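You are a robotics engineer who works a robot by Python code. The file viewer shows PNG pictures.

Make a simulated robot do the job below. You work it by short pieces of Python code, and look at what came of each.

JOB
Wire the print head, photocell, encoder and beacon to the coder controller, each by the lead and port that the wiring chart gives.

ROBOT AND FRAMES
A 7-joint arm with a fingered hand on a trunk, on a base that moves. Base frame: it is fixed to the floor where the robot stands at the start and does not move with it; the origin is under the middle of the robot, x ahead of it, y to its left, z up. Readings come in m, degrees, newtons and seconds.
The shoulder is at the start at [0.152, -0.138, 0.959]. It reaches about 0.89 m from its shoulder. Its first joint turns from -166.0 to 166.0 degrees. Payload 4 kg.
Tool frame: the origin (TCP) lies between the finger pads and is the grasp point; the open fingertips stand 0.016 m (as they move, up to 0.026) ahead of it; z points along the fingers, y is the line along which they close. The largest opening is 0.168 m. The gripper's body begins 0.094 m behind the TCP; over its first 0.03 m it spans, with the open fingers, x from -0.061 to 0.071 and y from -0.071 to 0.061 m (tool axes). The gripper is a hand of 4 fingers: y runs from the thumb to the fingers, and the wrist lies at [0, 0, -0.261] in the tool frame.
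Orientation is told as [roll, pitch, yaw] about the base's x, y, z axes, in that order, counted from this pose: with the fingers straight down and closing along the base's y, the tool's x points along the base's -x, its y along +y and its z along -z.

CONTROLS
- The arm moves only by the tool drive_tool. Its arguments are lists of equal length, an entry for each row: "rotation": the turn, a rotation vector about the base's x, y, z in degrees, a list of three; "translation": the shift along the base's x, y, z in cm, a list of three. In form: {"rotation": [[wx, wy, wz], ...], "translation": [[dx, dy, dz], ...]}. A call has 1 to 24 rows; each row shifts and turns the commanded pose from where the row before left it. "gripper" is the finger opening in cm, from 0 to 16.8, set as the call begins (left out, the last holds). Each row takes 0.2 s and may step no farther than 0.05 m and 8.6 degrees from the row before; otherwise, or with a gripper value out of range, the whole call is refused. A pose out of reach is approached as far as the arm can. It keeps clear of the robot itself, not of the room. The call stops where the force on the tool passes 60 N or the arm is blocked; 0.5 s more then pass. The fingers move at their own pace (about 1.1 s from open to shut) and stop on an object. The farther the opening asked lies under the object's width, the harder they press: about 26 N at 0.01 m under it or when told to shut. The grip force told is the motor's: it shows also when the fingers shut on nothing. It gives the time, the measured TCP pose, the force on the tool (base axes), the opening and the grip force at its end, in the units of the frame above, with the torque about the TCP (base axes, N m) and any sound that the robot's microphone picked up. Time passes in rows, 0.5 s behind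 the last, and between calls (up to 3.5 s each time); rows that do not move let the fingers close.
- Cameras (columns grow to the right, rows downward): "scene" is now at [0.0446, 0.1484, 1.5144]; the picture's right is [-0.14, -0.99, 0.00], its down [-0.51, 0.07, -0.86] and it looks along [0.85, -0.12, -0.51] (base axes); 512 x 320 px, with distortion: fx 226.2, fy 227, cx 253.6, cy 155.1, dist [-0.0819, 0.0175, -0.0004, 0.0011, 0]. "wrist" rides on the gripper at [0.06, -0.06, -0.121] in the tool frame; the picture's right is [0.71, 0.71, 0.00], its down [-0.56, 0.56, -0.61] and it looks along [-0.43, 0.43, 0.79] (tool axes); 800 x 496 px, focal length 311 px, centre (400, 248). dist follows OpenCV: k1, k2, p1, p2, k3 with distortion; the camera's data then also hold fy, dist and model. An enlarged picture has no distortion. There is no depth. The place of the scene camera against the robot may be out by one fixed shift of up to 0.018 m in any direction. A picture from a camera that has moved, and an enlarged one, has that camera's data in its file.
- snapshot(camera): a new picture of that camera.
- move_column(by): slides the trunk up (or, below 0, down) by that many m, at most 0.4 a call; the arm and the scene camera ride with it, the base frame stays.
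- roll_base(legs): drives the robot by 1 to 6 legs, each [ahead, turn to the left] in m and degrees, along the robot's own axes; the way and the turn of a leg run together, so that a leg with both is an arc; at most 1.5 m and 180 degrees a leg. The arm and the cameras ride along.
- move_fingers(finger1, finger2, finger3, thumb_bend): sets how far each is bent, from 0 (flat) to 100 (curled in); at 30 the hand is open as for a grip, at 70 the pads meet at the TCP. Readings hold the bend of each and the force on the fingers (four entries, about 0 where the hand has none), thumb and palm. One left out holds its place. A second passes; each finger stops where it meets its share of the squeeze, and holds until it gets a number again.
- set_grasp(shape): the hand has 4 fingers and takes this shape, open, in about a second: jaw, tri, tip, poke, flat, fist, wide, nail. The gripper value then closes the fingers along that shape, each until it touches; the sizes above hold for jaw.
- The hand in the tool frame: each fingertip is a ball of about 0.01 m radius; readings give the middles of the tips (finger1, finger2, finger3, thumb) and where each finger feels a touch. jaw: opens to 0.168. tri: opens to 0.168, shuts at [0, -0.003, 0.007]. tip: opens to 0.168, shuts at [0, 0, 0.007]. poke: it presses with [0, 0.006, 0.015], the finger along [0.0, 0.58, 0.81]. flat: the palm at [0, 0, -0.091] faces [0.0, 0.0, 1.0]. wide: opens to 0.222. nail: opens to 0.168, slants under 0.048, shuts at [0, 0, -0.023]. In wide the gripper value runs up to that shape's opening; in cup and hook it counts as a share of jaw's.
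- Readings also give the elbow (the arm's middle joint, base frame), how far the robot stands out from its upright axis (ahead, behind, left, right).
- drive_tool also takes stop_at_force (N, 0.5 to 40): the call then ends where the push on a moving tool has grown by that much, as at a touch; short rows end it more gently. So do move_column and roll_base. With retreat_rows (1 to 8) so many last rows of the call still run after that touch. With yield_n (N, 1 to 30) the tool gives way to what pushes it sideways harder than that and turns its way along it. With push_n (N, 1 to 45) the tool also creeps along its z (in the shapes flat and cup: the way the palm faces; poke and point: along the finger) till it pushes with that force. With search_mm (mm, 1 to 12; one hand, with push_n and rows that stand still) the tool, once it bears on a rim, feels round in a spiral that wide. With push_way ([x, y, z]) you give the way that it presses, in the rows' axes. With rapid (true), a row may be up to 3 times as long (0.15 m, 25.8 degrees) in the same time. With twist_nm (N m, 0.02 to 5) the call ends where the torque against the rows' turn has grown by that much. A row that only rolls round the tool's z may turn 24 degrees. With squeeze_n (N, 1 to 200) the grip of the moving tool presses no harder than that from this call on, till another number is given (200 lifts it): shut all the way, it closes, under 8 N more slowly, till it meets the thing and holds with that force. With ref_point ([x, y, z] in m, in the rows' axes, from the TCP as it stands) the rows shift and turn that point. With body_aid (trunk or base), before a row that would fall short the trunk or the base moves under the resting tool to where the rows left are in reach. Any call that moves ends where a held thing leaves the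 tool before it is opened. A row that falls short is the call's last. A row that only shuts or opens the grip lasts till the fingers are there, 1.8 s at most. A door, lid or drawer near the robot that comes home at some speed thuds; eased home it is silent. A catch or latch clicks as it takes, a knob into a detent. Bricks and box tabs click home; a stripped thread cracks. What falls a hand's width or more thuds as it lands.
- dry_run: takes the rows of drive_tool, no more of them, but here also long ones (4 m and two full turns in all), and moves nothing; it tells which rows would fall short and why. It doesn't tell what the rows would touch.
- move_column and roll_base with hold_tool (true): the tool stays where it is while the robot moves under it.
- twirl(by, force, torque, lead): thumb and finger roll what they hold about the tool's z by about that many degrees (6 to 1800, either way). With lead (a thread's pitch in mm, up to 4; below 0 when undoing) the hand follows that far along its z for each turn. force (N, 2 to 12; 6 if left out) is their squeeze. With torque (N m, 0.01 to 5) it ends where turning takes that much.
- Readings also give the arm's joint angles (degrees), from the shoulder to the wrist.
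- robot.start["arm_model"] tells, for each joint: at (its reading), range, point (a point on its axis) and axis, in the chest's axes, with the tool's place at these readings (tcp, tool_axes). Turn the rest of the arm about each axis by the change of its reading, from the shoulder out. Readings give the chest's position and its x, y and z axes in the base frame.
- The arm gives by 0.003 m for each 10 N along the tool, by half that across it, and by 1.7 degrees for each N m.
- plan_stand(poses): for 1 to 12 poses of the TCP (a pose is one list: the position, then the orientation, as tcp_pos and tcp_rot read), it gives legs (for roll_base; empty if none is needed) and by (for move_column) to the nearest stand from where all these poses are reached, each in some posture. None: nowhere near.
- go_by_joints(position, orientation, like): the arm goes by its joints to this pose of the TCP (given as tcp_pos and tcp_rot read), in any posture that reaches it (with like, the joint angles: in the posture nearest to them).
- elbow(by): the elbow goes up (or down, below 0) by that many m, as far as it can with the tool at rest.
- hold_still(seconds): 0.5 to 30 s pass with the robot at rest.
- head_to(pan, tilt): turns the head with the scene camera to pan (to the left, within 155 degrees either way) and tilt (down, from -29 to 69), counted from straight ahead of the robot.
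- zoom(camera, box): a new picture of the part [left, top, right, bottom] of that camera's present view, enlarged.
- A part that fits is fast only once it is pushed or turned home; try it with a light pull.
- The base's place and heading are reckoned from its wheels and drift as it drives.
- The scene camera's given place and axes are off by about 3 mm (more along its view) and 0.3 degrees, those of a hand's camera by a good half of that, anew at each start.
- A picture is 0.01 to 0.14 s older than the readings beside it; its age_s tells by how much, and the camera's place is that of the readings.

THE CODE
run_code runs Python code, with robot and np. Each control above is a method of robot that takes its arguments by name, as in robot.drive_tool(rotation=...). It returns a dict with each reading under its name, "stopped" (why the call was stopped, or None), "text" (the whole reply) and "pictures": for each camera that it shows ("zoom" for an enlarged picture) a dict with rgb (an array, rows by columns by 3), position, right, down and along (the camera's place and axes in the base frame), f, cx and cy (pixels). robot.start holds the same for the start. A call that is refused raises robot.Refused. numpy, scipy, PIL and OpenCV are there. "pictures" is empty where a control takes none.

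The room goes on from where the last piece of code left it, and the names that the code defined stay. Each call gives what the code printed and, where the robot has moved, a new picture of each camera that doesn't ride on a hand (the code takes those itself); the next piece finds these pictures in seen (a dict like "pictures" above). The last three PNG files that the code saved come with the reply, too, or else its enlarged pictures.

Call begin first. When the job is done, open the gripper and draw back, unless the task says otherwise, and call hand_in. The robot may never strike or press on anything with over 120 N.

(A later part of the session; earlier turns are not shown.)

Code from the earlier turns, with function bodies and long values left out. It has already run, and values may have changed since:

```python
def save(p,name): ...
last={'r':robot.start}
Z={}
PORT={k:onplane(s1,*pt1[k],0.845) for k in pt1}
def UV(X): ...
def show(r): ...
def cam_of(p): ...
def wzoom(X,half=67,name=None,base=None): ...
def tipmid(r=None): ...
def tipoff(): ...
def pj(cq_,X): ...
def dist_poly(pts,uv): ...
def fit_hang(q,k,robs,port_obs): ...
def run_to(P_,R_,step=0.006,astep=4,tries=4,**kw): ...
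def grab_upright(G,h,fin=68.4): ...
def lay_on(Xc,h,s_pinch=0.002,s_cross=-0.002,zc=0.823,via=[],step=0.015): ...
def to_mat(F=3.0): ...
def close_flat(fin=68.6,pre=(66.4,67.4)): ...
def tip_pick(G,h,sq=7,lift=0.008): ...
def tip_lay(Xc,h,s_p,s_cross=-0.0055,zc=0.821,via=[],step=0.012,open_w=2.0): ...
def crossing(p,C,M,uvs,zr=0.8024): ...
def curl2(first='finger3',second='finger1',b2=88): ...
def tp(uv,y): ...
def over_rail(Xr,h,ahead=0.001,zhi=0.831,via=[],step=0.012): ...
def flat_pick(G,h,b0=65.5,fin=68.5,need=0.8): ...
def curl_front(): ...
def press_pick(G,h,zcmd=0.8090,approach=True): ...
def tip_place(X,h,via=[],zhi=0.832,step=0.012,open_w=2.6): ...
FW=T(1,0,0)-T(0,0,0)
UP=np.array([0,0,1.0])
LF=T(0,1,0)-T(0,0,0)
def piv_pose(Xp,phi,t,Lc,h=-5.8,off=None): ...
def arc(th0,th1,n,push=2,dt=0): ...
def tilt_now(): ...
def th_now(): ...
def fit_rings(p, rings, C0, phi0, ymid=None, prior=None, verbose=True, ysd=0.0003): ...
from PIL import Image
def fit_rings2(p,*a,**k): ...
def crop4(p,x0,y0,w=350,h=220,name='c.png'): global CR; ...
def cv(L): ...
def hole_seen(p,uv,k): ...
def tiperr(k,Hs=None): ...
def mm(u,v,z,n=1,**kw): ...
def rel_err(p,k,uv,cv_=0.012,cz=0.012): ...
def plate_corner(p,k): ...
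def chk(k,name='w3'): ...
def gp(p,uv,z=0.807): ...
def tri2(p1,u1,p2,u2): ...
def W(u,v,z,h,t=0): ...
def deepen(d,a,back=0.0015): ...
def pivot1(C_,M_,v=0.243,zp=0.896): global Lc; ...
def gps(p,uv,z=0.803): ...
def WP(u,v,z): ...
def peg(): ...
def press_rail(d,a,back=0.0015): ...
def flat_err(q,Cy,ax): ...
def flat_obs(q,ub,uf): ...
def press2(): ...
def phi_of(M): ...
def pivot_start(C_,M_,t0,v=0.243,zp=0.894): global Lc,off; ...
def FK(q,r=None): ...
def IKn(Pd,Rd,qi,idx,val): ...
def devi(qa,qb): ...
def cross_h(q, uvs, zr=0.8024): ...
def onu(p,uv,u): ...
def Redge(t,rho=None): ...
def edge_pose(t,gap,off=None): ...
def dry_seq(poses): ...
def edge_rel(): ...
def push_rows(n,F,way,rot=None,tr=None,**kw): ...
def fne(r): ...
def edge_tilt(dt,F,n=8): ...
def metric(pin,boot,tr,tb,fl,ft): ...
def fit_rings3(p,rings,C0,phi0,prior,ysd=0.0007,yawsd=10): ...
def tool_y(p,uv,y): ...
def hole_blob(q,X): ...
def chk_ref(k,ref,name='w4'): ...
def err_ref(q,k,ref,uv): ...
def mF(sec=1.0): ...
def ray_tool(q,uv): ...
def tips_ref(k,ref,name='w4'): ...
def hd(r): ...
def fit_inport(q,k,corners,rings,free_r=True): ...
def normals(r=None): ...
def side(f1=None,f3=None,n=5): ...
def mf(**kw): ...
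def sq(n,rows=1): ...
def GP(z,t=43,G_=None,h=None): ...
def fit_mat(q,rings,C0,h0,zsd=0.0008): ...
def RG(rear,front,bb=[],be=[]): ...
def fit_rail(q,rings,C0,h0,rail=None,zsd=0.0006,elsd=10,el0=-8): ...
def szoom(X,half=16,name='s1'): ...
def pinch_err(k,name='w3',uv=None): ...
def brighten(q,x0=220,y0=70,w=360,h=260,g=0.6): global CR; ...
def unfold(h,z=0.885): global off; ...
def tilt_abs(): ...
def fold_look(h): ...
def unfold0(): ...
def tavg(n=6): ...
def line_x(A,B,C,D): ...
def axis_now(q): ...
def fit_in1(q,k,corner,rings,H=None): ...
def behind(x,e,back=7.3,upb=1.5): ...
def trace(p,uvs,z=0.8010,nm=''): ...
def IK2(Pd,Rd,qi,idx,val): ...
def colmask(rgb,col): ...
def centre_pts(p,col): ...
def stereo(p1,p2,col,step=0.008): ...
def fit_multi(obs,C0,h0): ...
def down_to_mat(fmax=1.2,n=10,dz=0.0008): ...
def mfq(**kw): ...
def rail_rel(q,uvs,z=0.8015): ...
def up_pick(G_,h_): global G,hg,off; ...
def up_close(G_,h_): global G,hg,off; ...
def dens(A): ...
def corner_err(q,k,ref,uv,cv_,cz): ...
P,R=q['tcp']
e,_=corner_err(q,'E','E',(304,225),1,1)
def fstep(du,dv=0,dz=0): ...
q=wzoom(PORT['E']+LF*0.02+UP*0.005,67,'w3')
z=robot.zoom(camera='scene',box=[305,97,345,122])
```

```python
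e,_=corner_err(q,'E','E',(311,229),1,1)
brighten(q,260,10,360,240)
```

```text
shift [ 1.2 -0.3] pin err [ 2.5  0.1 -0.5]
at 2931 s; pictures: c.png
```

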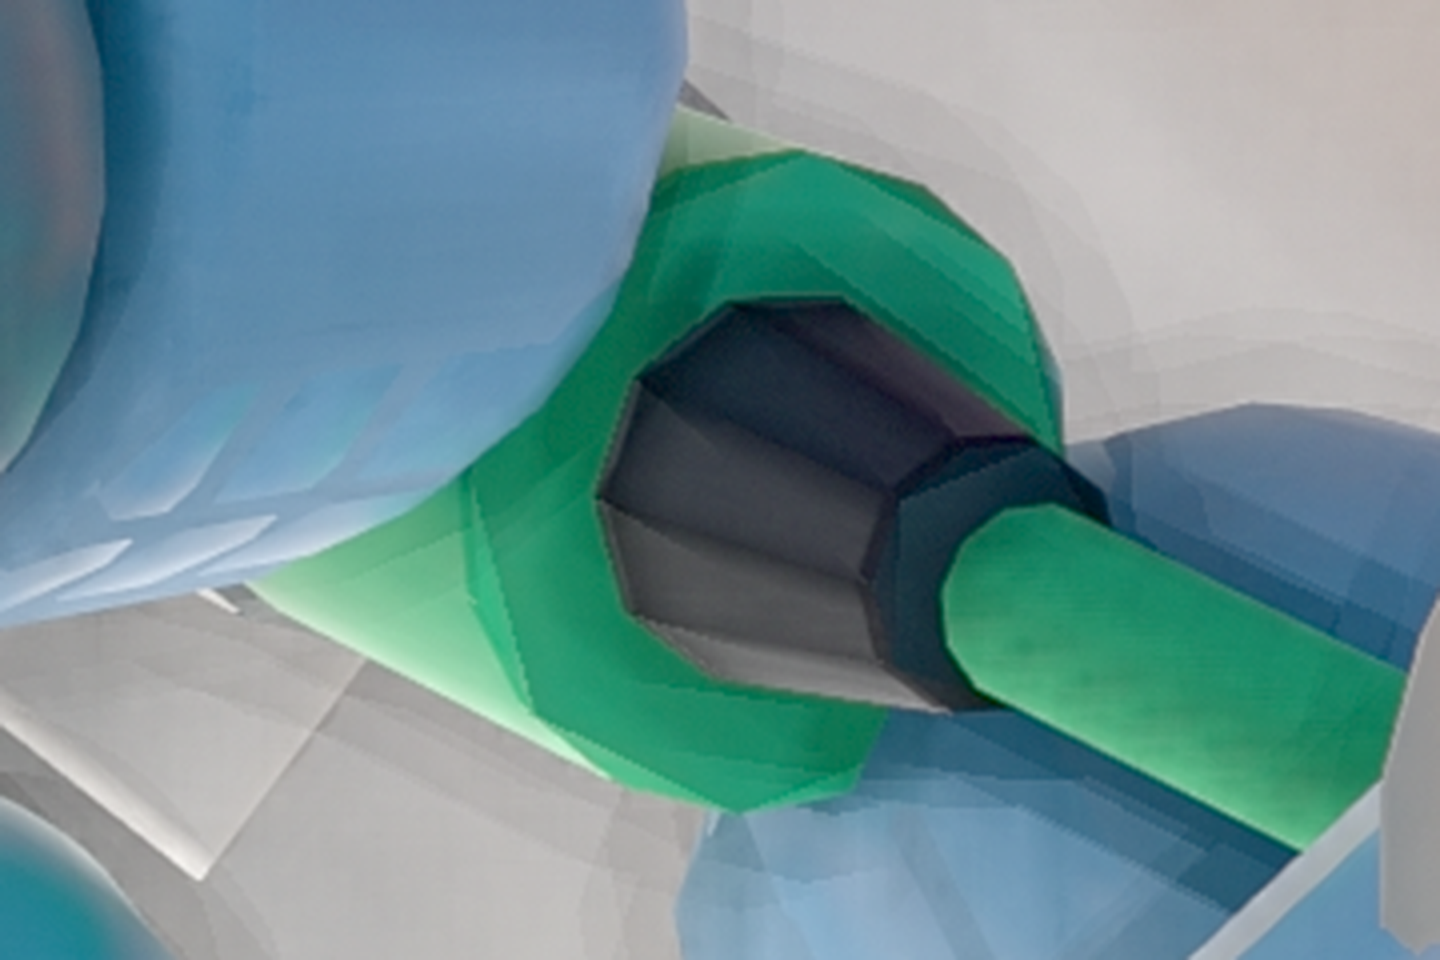

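```python
rings=RG(cv([(803,150),(925,185),(1015,262),(1060,380),(700,172),(470,480),(475,600),(530,712),(620,785),(738,815),(855,790)]),cv([(245,582),(275,612),(680,105)]),cv([(843,297),(735,300),(636,378),(596,495),(624,612),(708,680)]),cv([(1110,522),(1100,495),(1035,437),(955,440),(892,497),(868,580),(882,668),(945,712)]))
fit_in1(q,'E',(311,229),rings)
sq(16); mfq(finger2=72,thumb_bend=68.8)
for i in range(3):
    if fstep(1.3)<-5.5: break
q=wzoom(PORT['E']+LF*0.02+UP*0.005,67,'w3')
z=robot.zoom(camera='scene',box=[305,97,345,122]); save(z['pictures']['zoom'],'z2.png'); Z['z2']=z['pictures']['zoom']
```

```text
depth -1.2 yaw 2.1 pitch -1.0 rms 3.3 tips s -3.9 lat 1.3 up 0.5
 b 67.0 68.0 tips [0.0149, 0.0068] [-0.0132, 0.0062] ff 7.4 7.3 touch [[-0.0003, 0.0076, 0.0072], [-0.0001, -0.0063, 0.0071]] F [-0.8, 0.8, 0.4] z 0.8555
u -30.5 F [-2.2 -0.1 -0.1] [0.0, 7.7, 0.1, 0.1, 7.5, 0.1] [0.0149, -0.0132] None
u -30.8 F [-4.2  0.1  0. ] [0.0, 8.0, 0.0, 0.0, 7.8, 0.0] [0.0149, -0.0132] None
u -30.4 F [-4.4  0.1 -0. ] [0.0, 8.1, 0.1, 0.0, 7.8, 0.0] [0.0149, -0.0132] None
at 2936 s; pictures: scene, w3.png, z2.png
```

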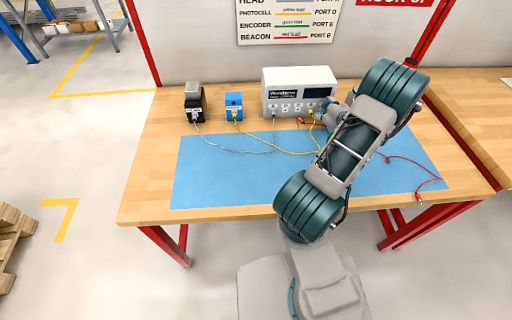

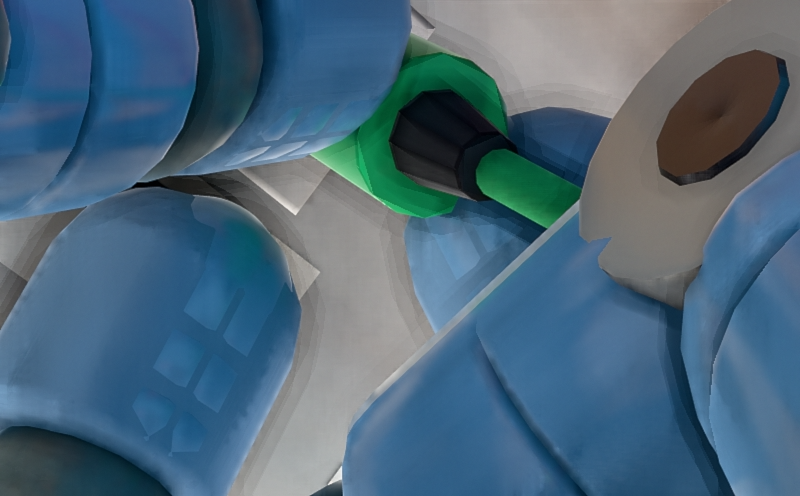

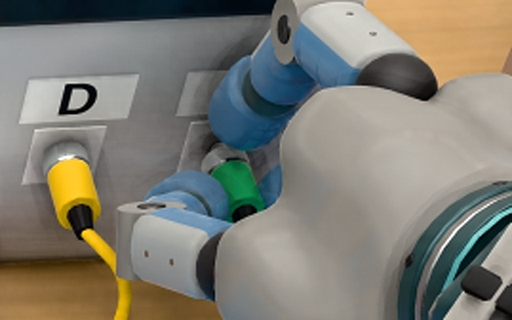

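```python
s=Z['z2']; Image.fromarray(s['rgb']).crop((160,110,300,240)).resize((1120,1040),Image.LANCZOS).save('z3.png')
cs=dict(s)
for k,uv in (('E',(216,149.5)),):
    p0=pj(cs,PORT[k][None])[0]; print(p0)
    for d in (0,5,10):
        print(d,[((pj(cs,(PORT[k]+FW*(d-27+ss)*1e-3)[None])[0]-p0+np.array(uv)-np.array([160,110]))*8).round(0).tolist() for ss in (17,10,-10,-20)])
    print('per mm v,z',((pj(cs,(PORT[k]+LF*1e-3)[None])[0]-p0)*8).round(1),((pj(cs,(PORT[k]+UP*1e-3)[None])[0]-p0)*8).round(1))
brighten(q,260,0,360,240)
```

```text
[191.15510796 165.36523291]
0 [[509.0, 475.0], [552.0, 588.0], [677.0, 915.0], [741.0, 1082.0]]
5 [[478.0, 395.0], [521.0, 507.0], [645.0, 832.0], [709.0, 998.0]]
10 [[448.0, 316.0], [490.0, 427.0], [614.0, 750.0], [677.0, 915.0]]
per mm v,z [-23.5   1.1] [  5.6 -18.5]
at 2936 s; pictures: z3.png, c.png
```

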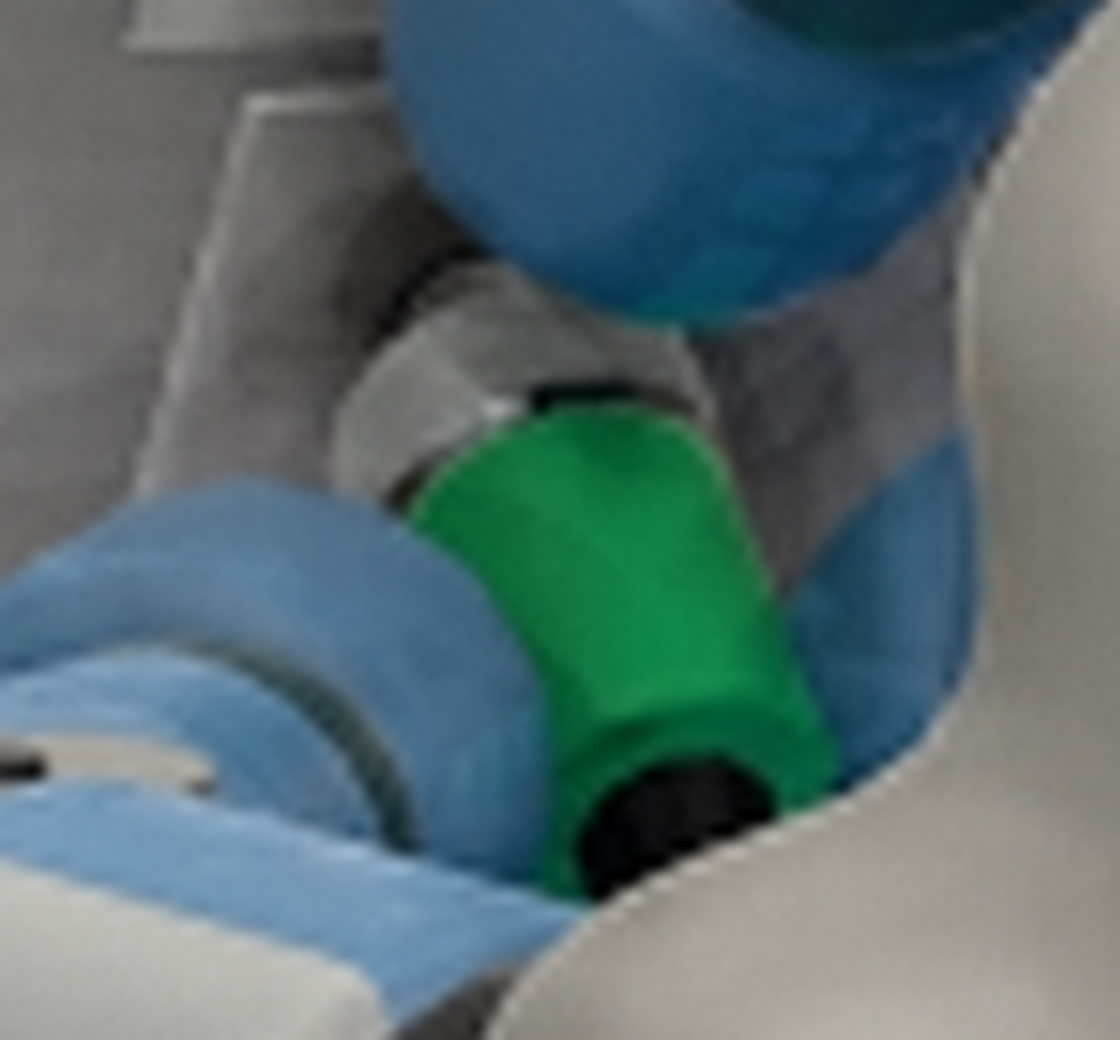

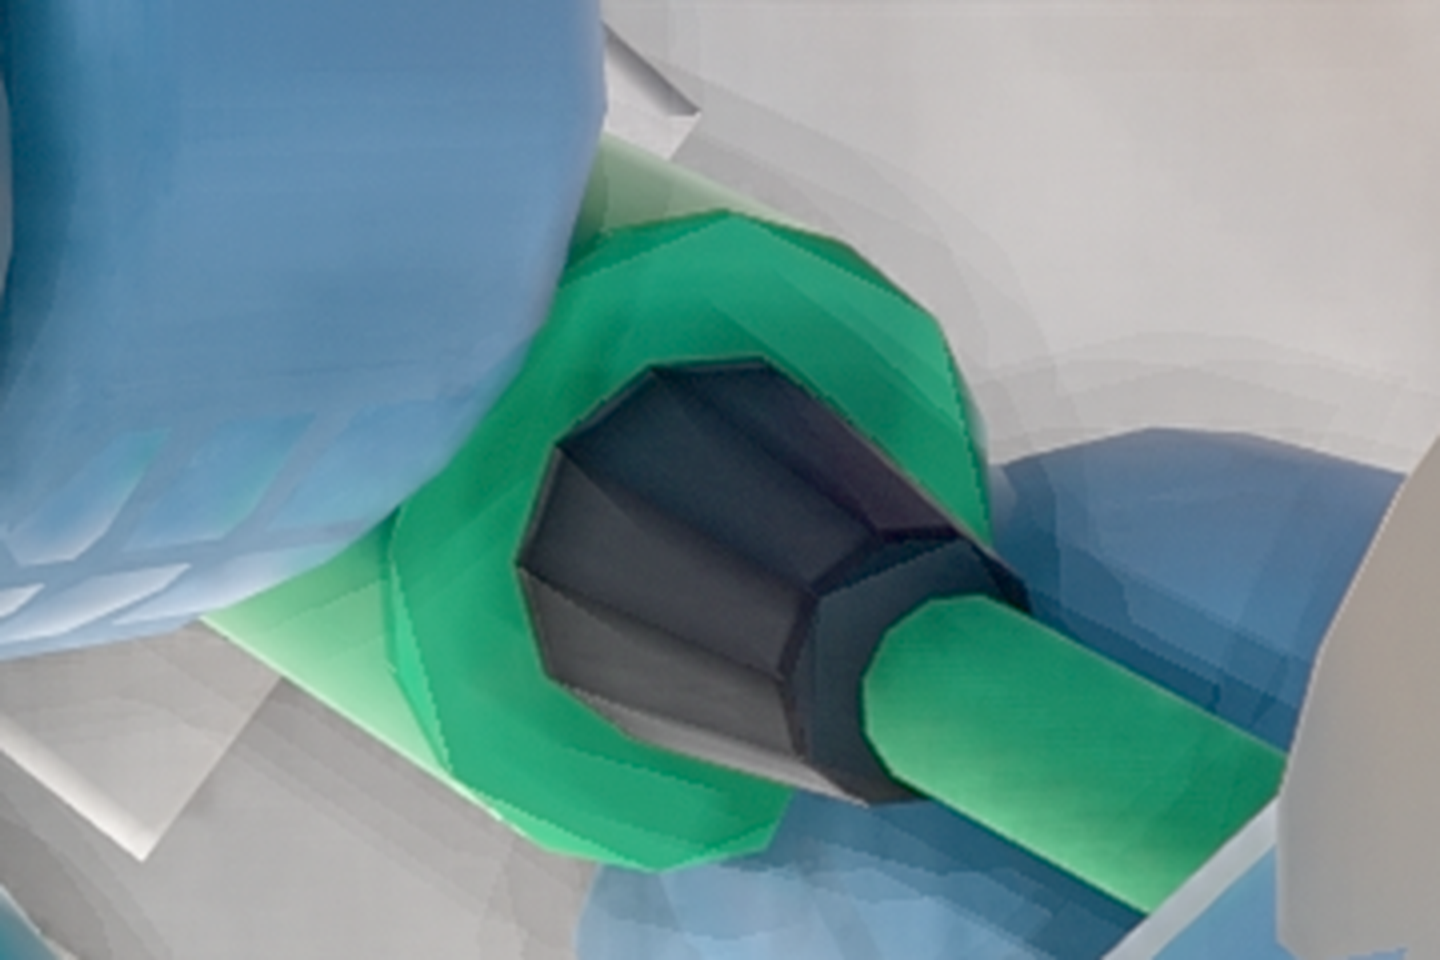

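```python
rings=RG(cv([(730,210),(848,245),(938,318),(985,440),(625,228),(400,510),(390,600),(405,690),(452,780),(540,848),(655,872),(770,848)]),cv([(205,622),(605,132)]),cv([(765,357),(655,363),(556,443),(517,566),(546,680),(630,738)]),cv([(1030,610),(1020,580),(955,527),(878,528),(815,588),(790,675),(803,760),(868,806)]))
fit_in1(q,'E',(296,215),rings)
CH2,MH2=fit_rings3(q,rings,[-0.003,0,0.012],58,-0.006,yawsd=20)
corner_err(q,'E','E',(296,215),1,1); corner_err(q,'E','E',(434.5,28),1,-1)
fstep(0,1.0,0); fstep(0,0.8,0)
q=wzoom(PORT['E']+LF*0.02+UP*0.005,67,'w3')
```

```text
depth 0.9 yaw -0.5 pitch -3.7 rms 2.9 tips s -3.2 lat 0.7 up 0.9
rms 1.8 [ 0.5  0.3 -0.2  0.5] C [-0.0015  0.001   0.0114] pitch 60.9 yaw -3.2 pinch s -5.0 off 1.1 pin [-0.0146 -0.0005  0.035 ]
shift [-1.  -0.6] pin err [5.7 1.3 0.6]
shift [-1.2 -0.2] pin err [5.7 1.5 0.3]
u -31.2 F [-4.2  0.4  0.1] [0.1, 8.0, 0.1, 0.0, 7.9, 0.0] [0.0149, -0.0124] None
u -29.9 F [-4.8 -0.2  0.1] [0.1, 8.1, 0.0, 0.0, 8.3, 0.0] [0.0153, -0.0124] None
at 2937 s; pictures: scene, w3.png
```

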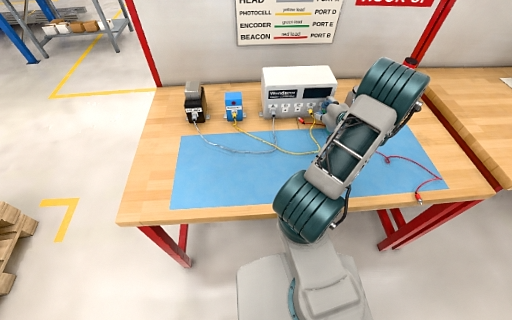

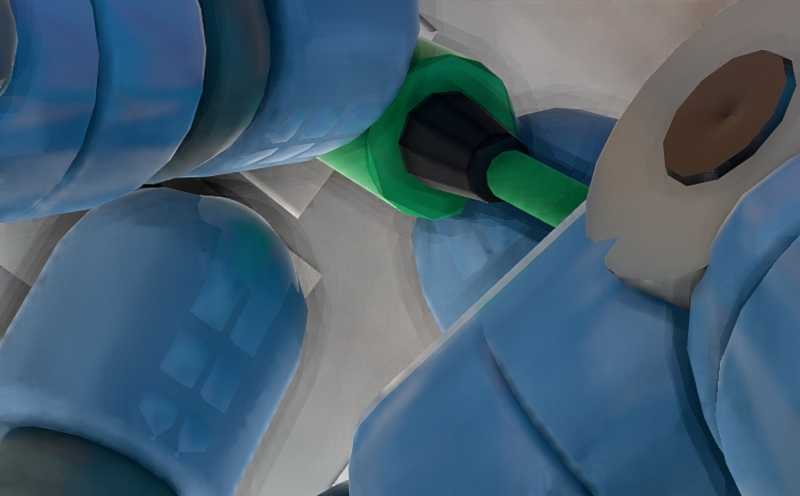

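```python
fstep(0,-1.0,-1.0); fstep(0,0,-1.0)
q=wzoom(PORT['E']+LF*0.02+UP*0.005,67,'w3'); brighten(q,260,0,360,240)
```

```text
u -29.0 F [-5.4  0.2  0.2] [0.1, 8.2, 0.0, 0.0, 8.0, 0.0] [0.0153, -0.0124] None
u -27.5 F [-5.1  0.5  0.5] [0.0, 8.3, 0.1, 0.1, 7.8, 0.1] [0.0153, -0.0124] None
at 2939 s; pictures: scene, w3.png, c.png
```

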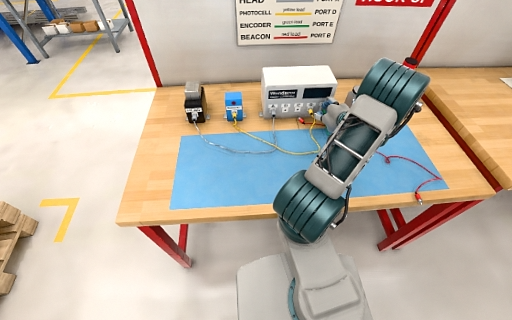

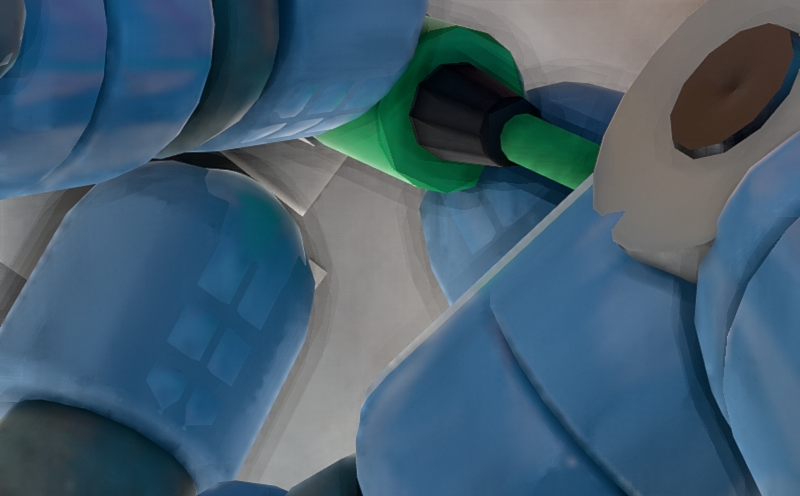

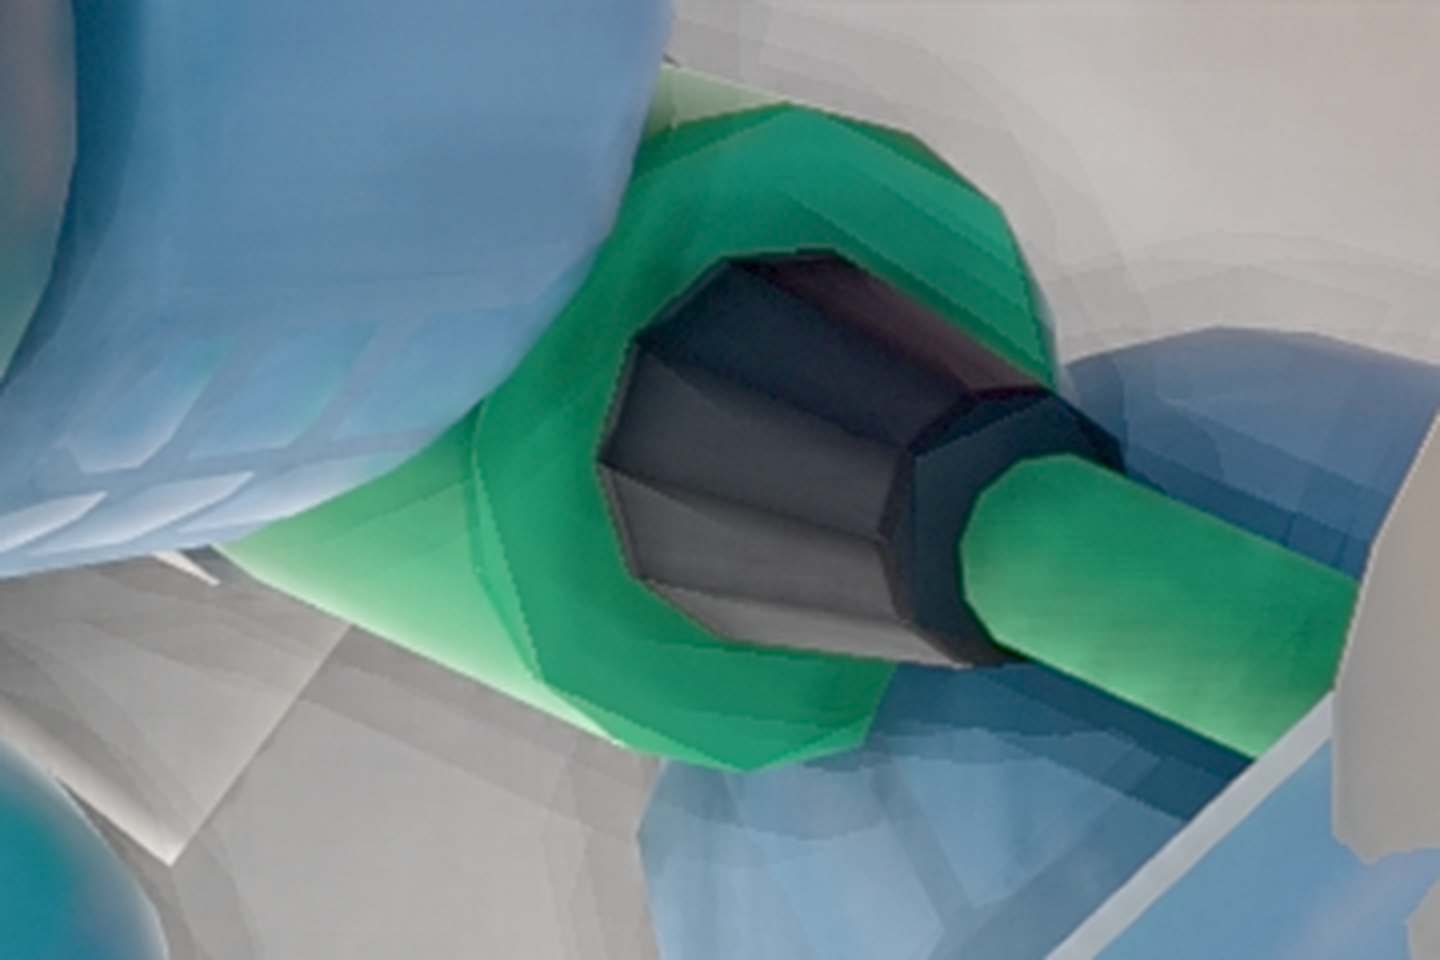

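```python
rings=RG(cv([(790,103),(912,135),(1002,208),(1053,335),(680,125),(482,405),(473,480),(488,580),(542,682),(632,750),(750,772),(865,745)]),cv([(215,547),(260,580),(668,65)]),cv([(830,250),(725,260),(635,342),(598,465),(632,578),(720,640)]),cv([(1125,470),(1118,442),(1050,390),(970,392),(912,453),(888,540),(905,625),(970,667)]))
x=fit_in1(q,'E',(303,216),rings)
CH2,MH2=fit_rings3(q,rings,[-0.003,0,0.012],58,-0.005,yawsd=20)
P,R=q['tcp']; print('front finger',(UV(P+R@np.array(last['r']['fingertips'][2]))*1e3).round(1),'tips',(UV(P+R@tipoff())*1e3).round(1))
z=robot.zoom(camera='scene',box=[305,97,345,122]); s=z['pictures']['zoom']; Image.fromarray(s['rgb']).crop((160,110,300,240)).resize((1120,1040),Image.LANCZOS).save('z3.png')
```

```text
depth -0.1 yaw 1.5 pitch 0.6 rms 4.1 tips s -1.4 lat 1.1 up 0.4
rms 2.5 [ 0.   0.2 -0.1  0.7] C [-0.0015  0.0014  0.0106] pitch 56.9 yaw -1.9 pinch s -3.5 off 0.8 pin [-0.0162  0.0005  0.0332]
front finger [ -14.2 -103.9  871. ] tips [ -28.3 -103.5  849.3]
at 2939 s; pictures: z3.png
```

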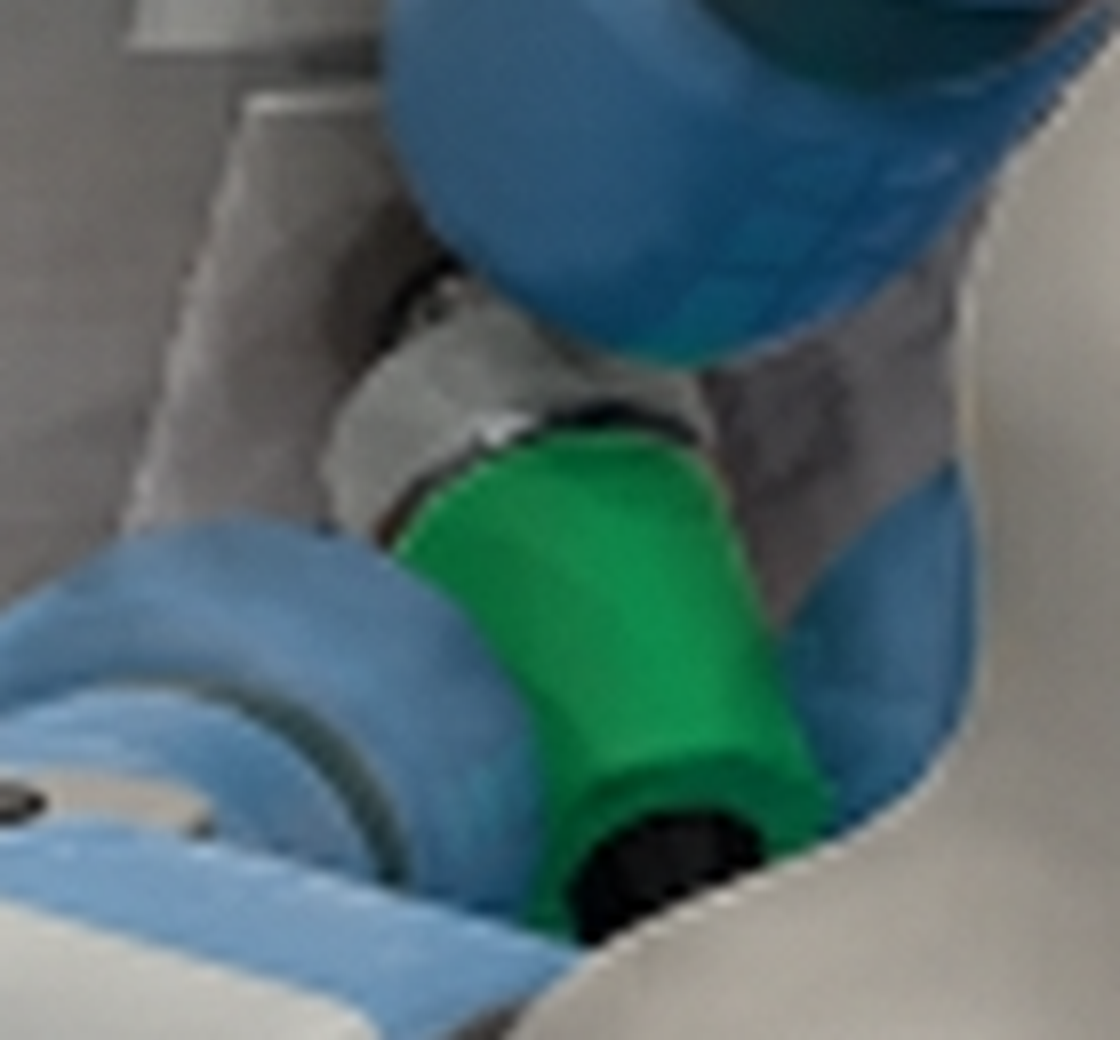

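```python
CH,MH=CH2,MH2
corner_err(q,'E','E',(303,216),1,1); axis_now(q)
for i in range(3):
    if fstep(-1.2)>-0.8: break
q=wzoom(PORT['E']+LF*0.02+UP*0.005,67,'w3'); brighten(q,260,0,360,240)
z=robot.zoom(camera='scene',box=[305,97,345,122]); s=z['pictures']['zoom']; Image.fromarray(s['rgb']).crop((160,110,300,240)).resize((1120,1040),Image.LANCZOS).save('z3.png')
```

```text
shift [-0.3 -1. ] pin err [ 2.   1.3 -0.8]
axis yaw 1.7 pitch -0.1
u -28.0 F [-0.9  0.4  0.1] [0.1, 7.7, 0.0, 0.0, 7.6, 0.0] [0.0153, -0.0124] None
u -29.5 F [ 1.6 -0.1  0.3] [0.0, 7.4, 0.0, 0.0, 7.3, 0.0] [0.0153, -0.0124] None
at 2941 s; pictures: scene, w3.png, c.png, z3.png
```

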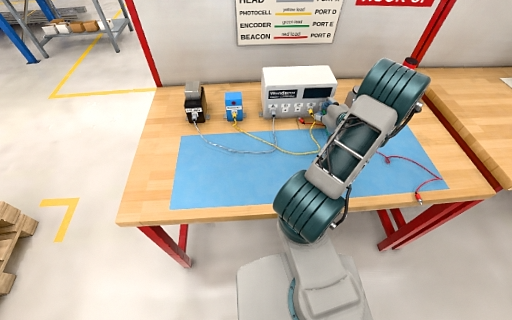

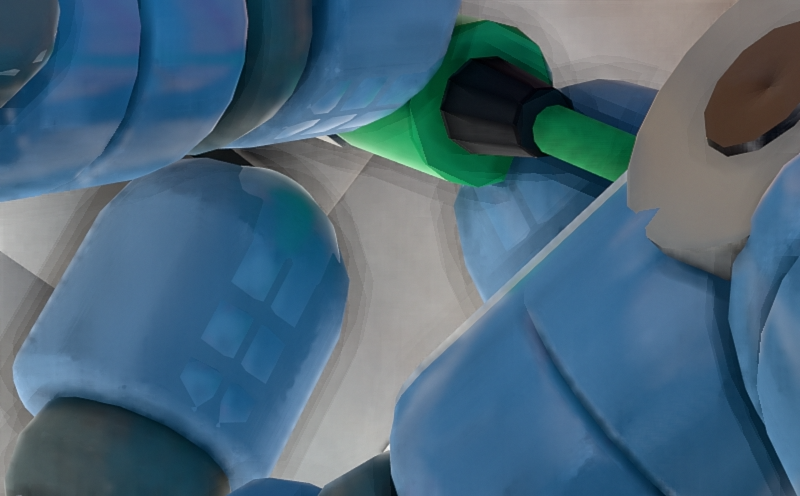

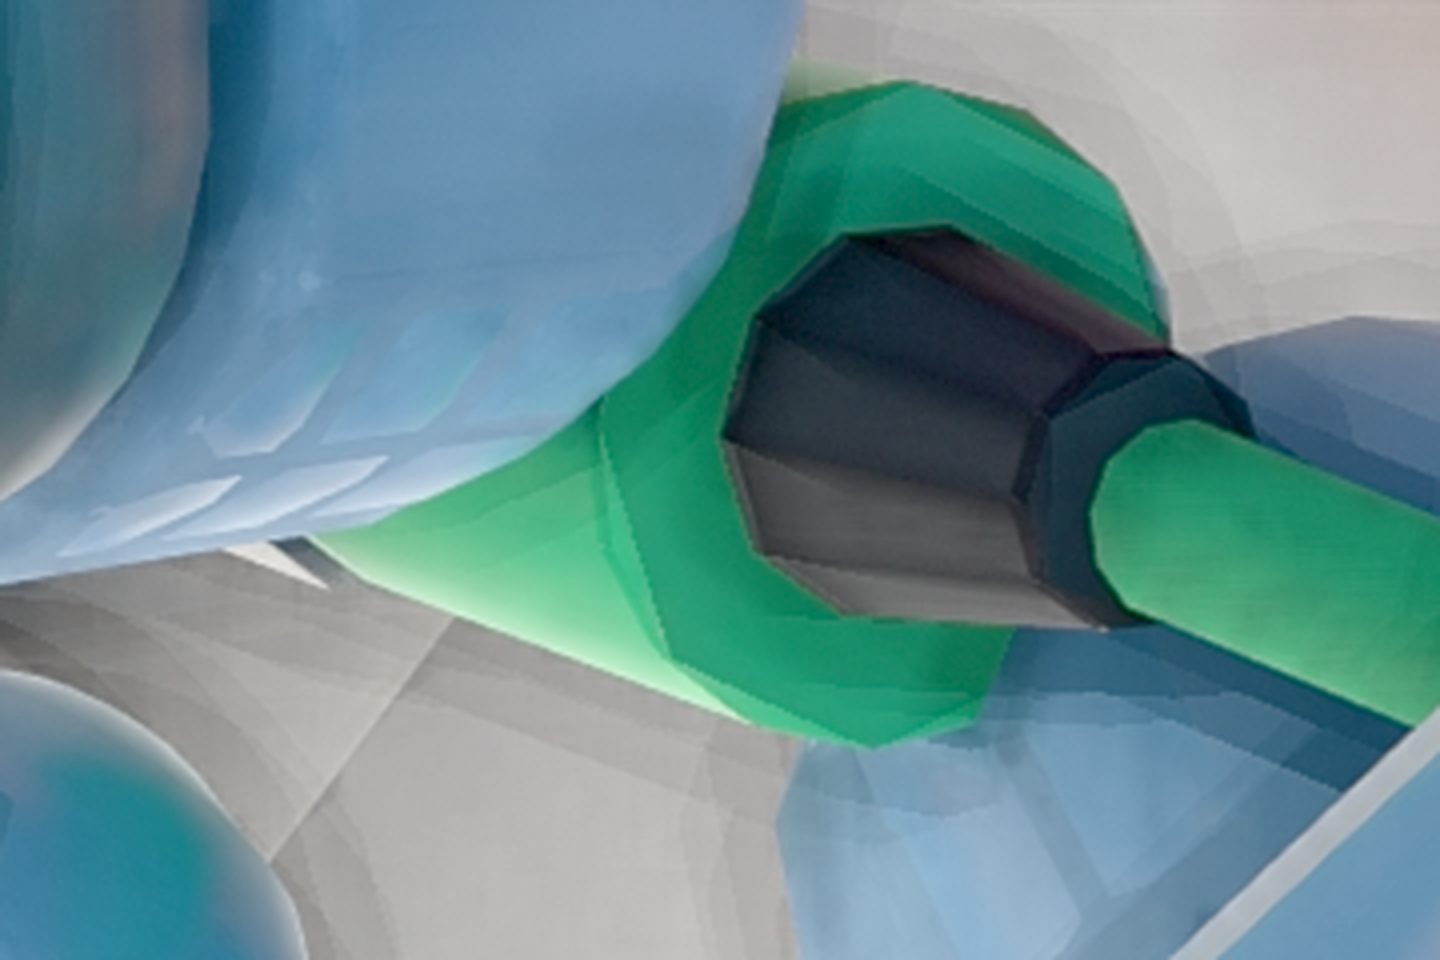

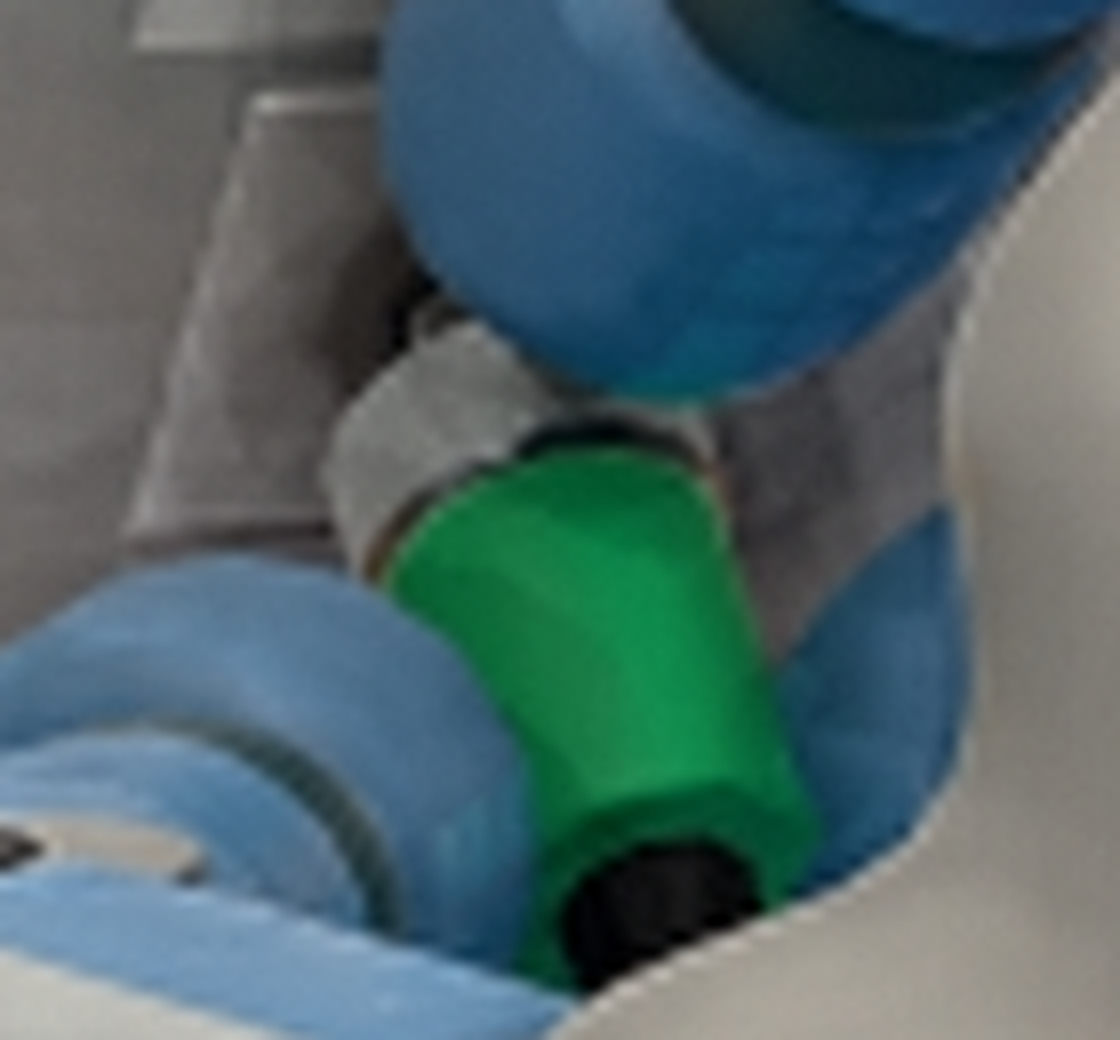

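```python
fstep(0.7,-0.5,1.0)
sq(24); mfq(finger2=72,thumb_bend=69); tavg(3)
for i in range(4):
    F=fstep(1.0)
    if F<-7.5: break
q=wzoom(PORT['E']+LF*0.02+UP*0.005,67,'w3'); brighten(q,260,0,360,240)
z=robot.zoom(camera='scene',box=[305,97,345,122]); s=z['pictures']['zoom']; Image.fromarray(s['rgb']).crop((160,110,300,240)).resize((1120,1040),Image.LANCZOS).save('z3.png')
```

```text
u -29.8 F [0.7 0.2 0. ] [0.1, 7.5, 0.0, 0.0, 7.3, 0.0] [0.0153, -0.0124] None
 b 65.0 70.0 tips [0.0184, 0.01] [-0.0098, 0.0064] ff 11.3 11.0 touch [[0.0, 0.0119, 0.0083], [-0.0001, -0.0024, 0.0079]] F [0.3, -0.1, -0.3] z 0.8527
touch [[0.5, 12.1, 7.9], [-0.2, -1.9, 8.5]] tips [[-0.3, 18.9, 9.9], [-0.2, -9.8, 6.4]] off [ 0.4 -1.1] [0.0, 11.4, 0.0, 0.0, 11.0, 0.0]
u -28.9 F [-1.5  0.1 -0.2] [0.0, 11.5, 0.0, 0.0, 11.5, 0.0] [0.0189, -0.0089] None
u -28.4 F [-2.3 -0.1 -0.2] [0.0, 11.6, 0.0, 0.1, 11.9, 0.1] [0.0189, -0.0089] None
u -28.8 F [-4.3  0.2 -0.5] [0.1, 11.9, 0.0, 0.0, 12.6, 0.0] [0.0189, -0.0075] None
u -28.5 F [-4.  -0.  -0.3] [0.0, 11.7, 0.0, 0.0, 12.5, 0.0] [0.0189, -0.0075] None
at 2948 s; pictures: scene, w3.png, c.png, z3.png
```

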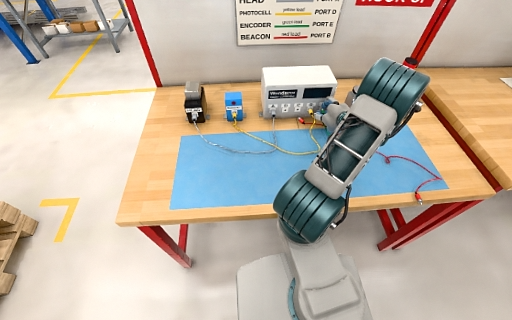

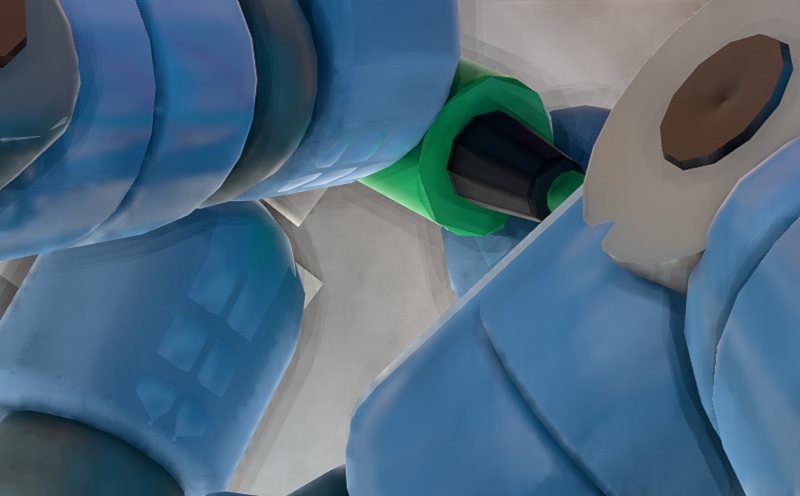

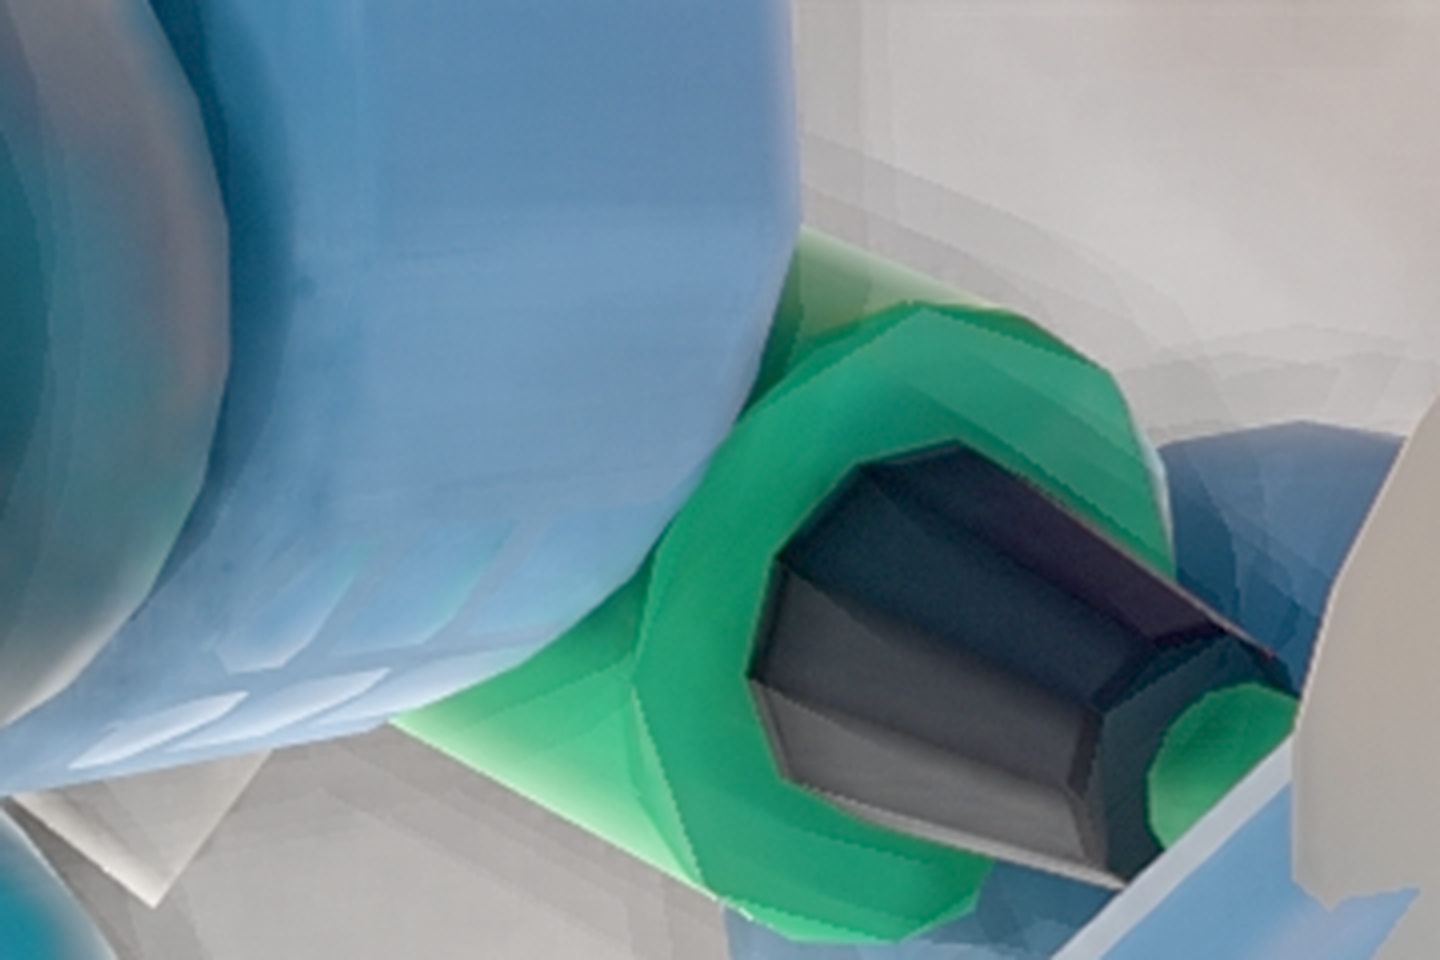

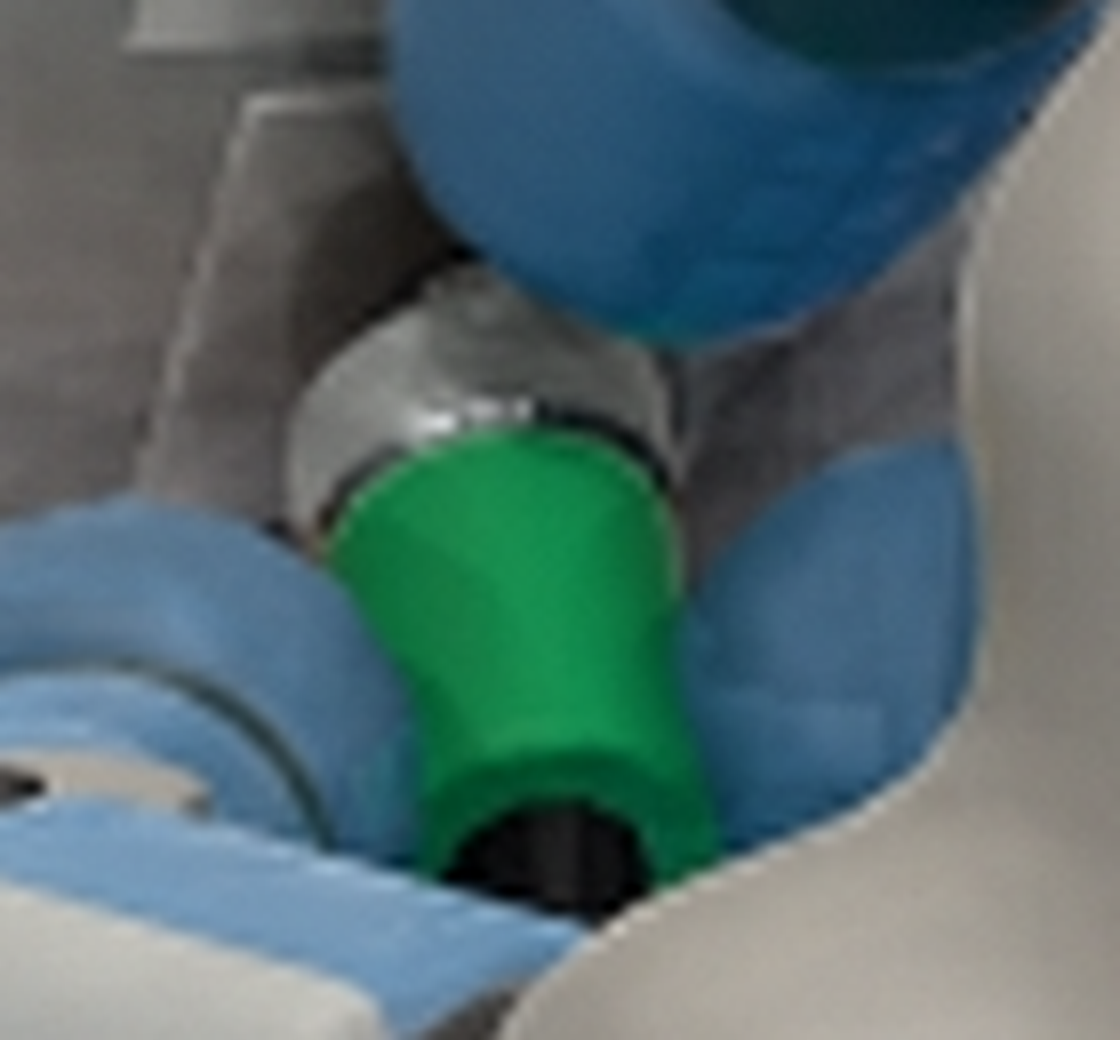

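```python
for i in range(3): fstep(0.2,-1.5,0)
for i in range(2):
    F=fstep(0.8)
    if F<-7.5: break
q=wzoom(PORT['E']+LF*0.02+UP*0.005,67,'w3'); brighten(q,260,0,360,240); show(last['r'])
z=robot.zoom(camera='scene',box=[305,97,345,122]); s=z['pictures']['zoom']; Image.fromarray(s['rgb']).crop((160,110,300,240)).resize((1120,1040),Image.LANCZOS).save('z3.png')
```

```text
u -28.0 F [-4.4  0.3 -0.4] [0.0, 12.0, 0.0, 0.1, 12.3, 0.1] [0.0197, -0.0075] None
u -26.8 F [-4.4  1.2 -0.5] [0.1, 12.3, 0.0, 0.0, 11.9, 0.0] [0.0197, -0.0061] None
u -27.6 F [-4.4  1.8 -0.4] [0.0, 12.8, 0.1, 0.0, 11.5, 0.0] [0.0211, -0.0061] None
u -26.6 F [-6.2  1.4 -0.3] [0.0, 12.9, 0.1, 0.0, 12.4, 0.0] [0.0211, -0.0052] None
u -26.6 F [-6.7  1.1 -0.6] [0.1, 12.8, 0.0, 0.1, 12.6, 0.0] [0.0211, -0.0052] None
 b 63.0 73.0 tips [0.0211, 0.0098] [-0.0052, 0.0044] ff 12.8 12.6 touch [[0.0007, 0.0138, 0.0092], [-0.0003, 0.0005, 0.0054]] F [-6.2, 1.9, -0.5] z 0.8536
at 2952 s; pictures: scene, w3.png, c.png, z3.png
```

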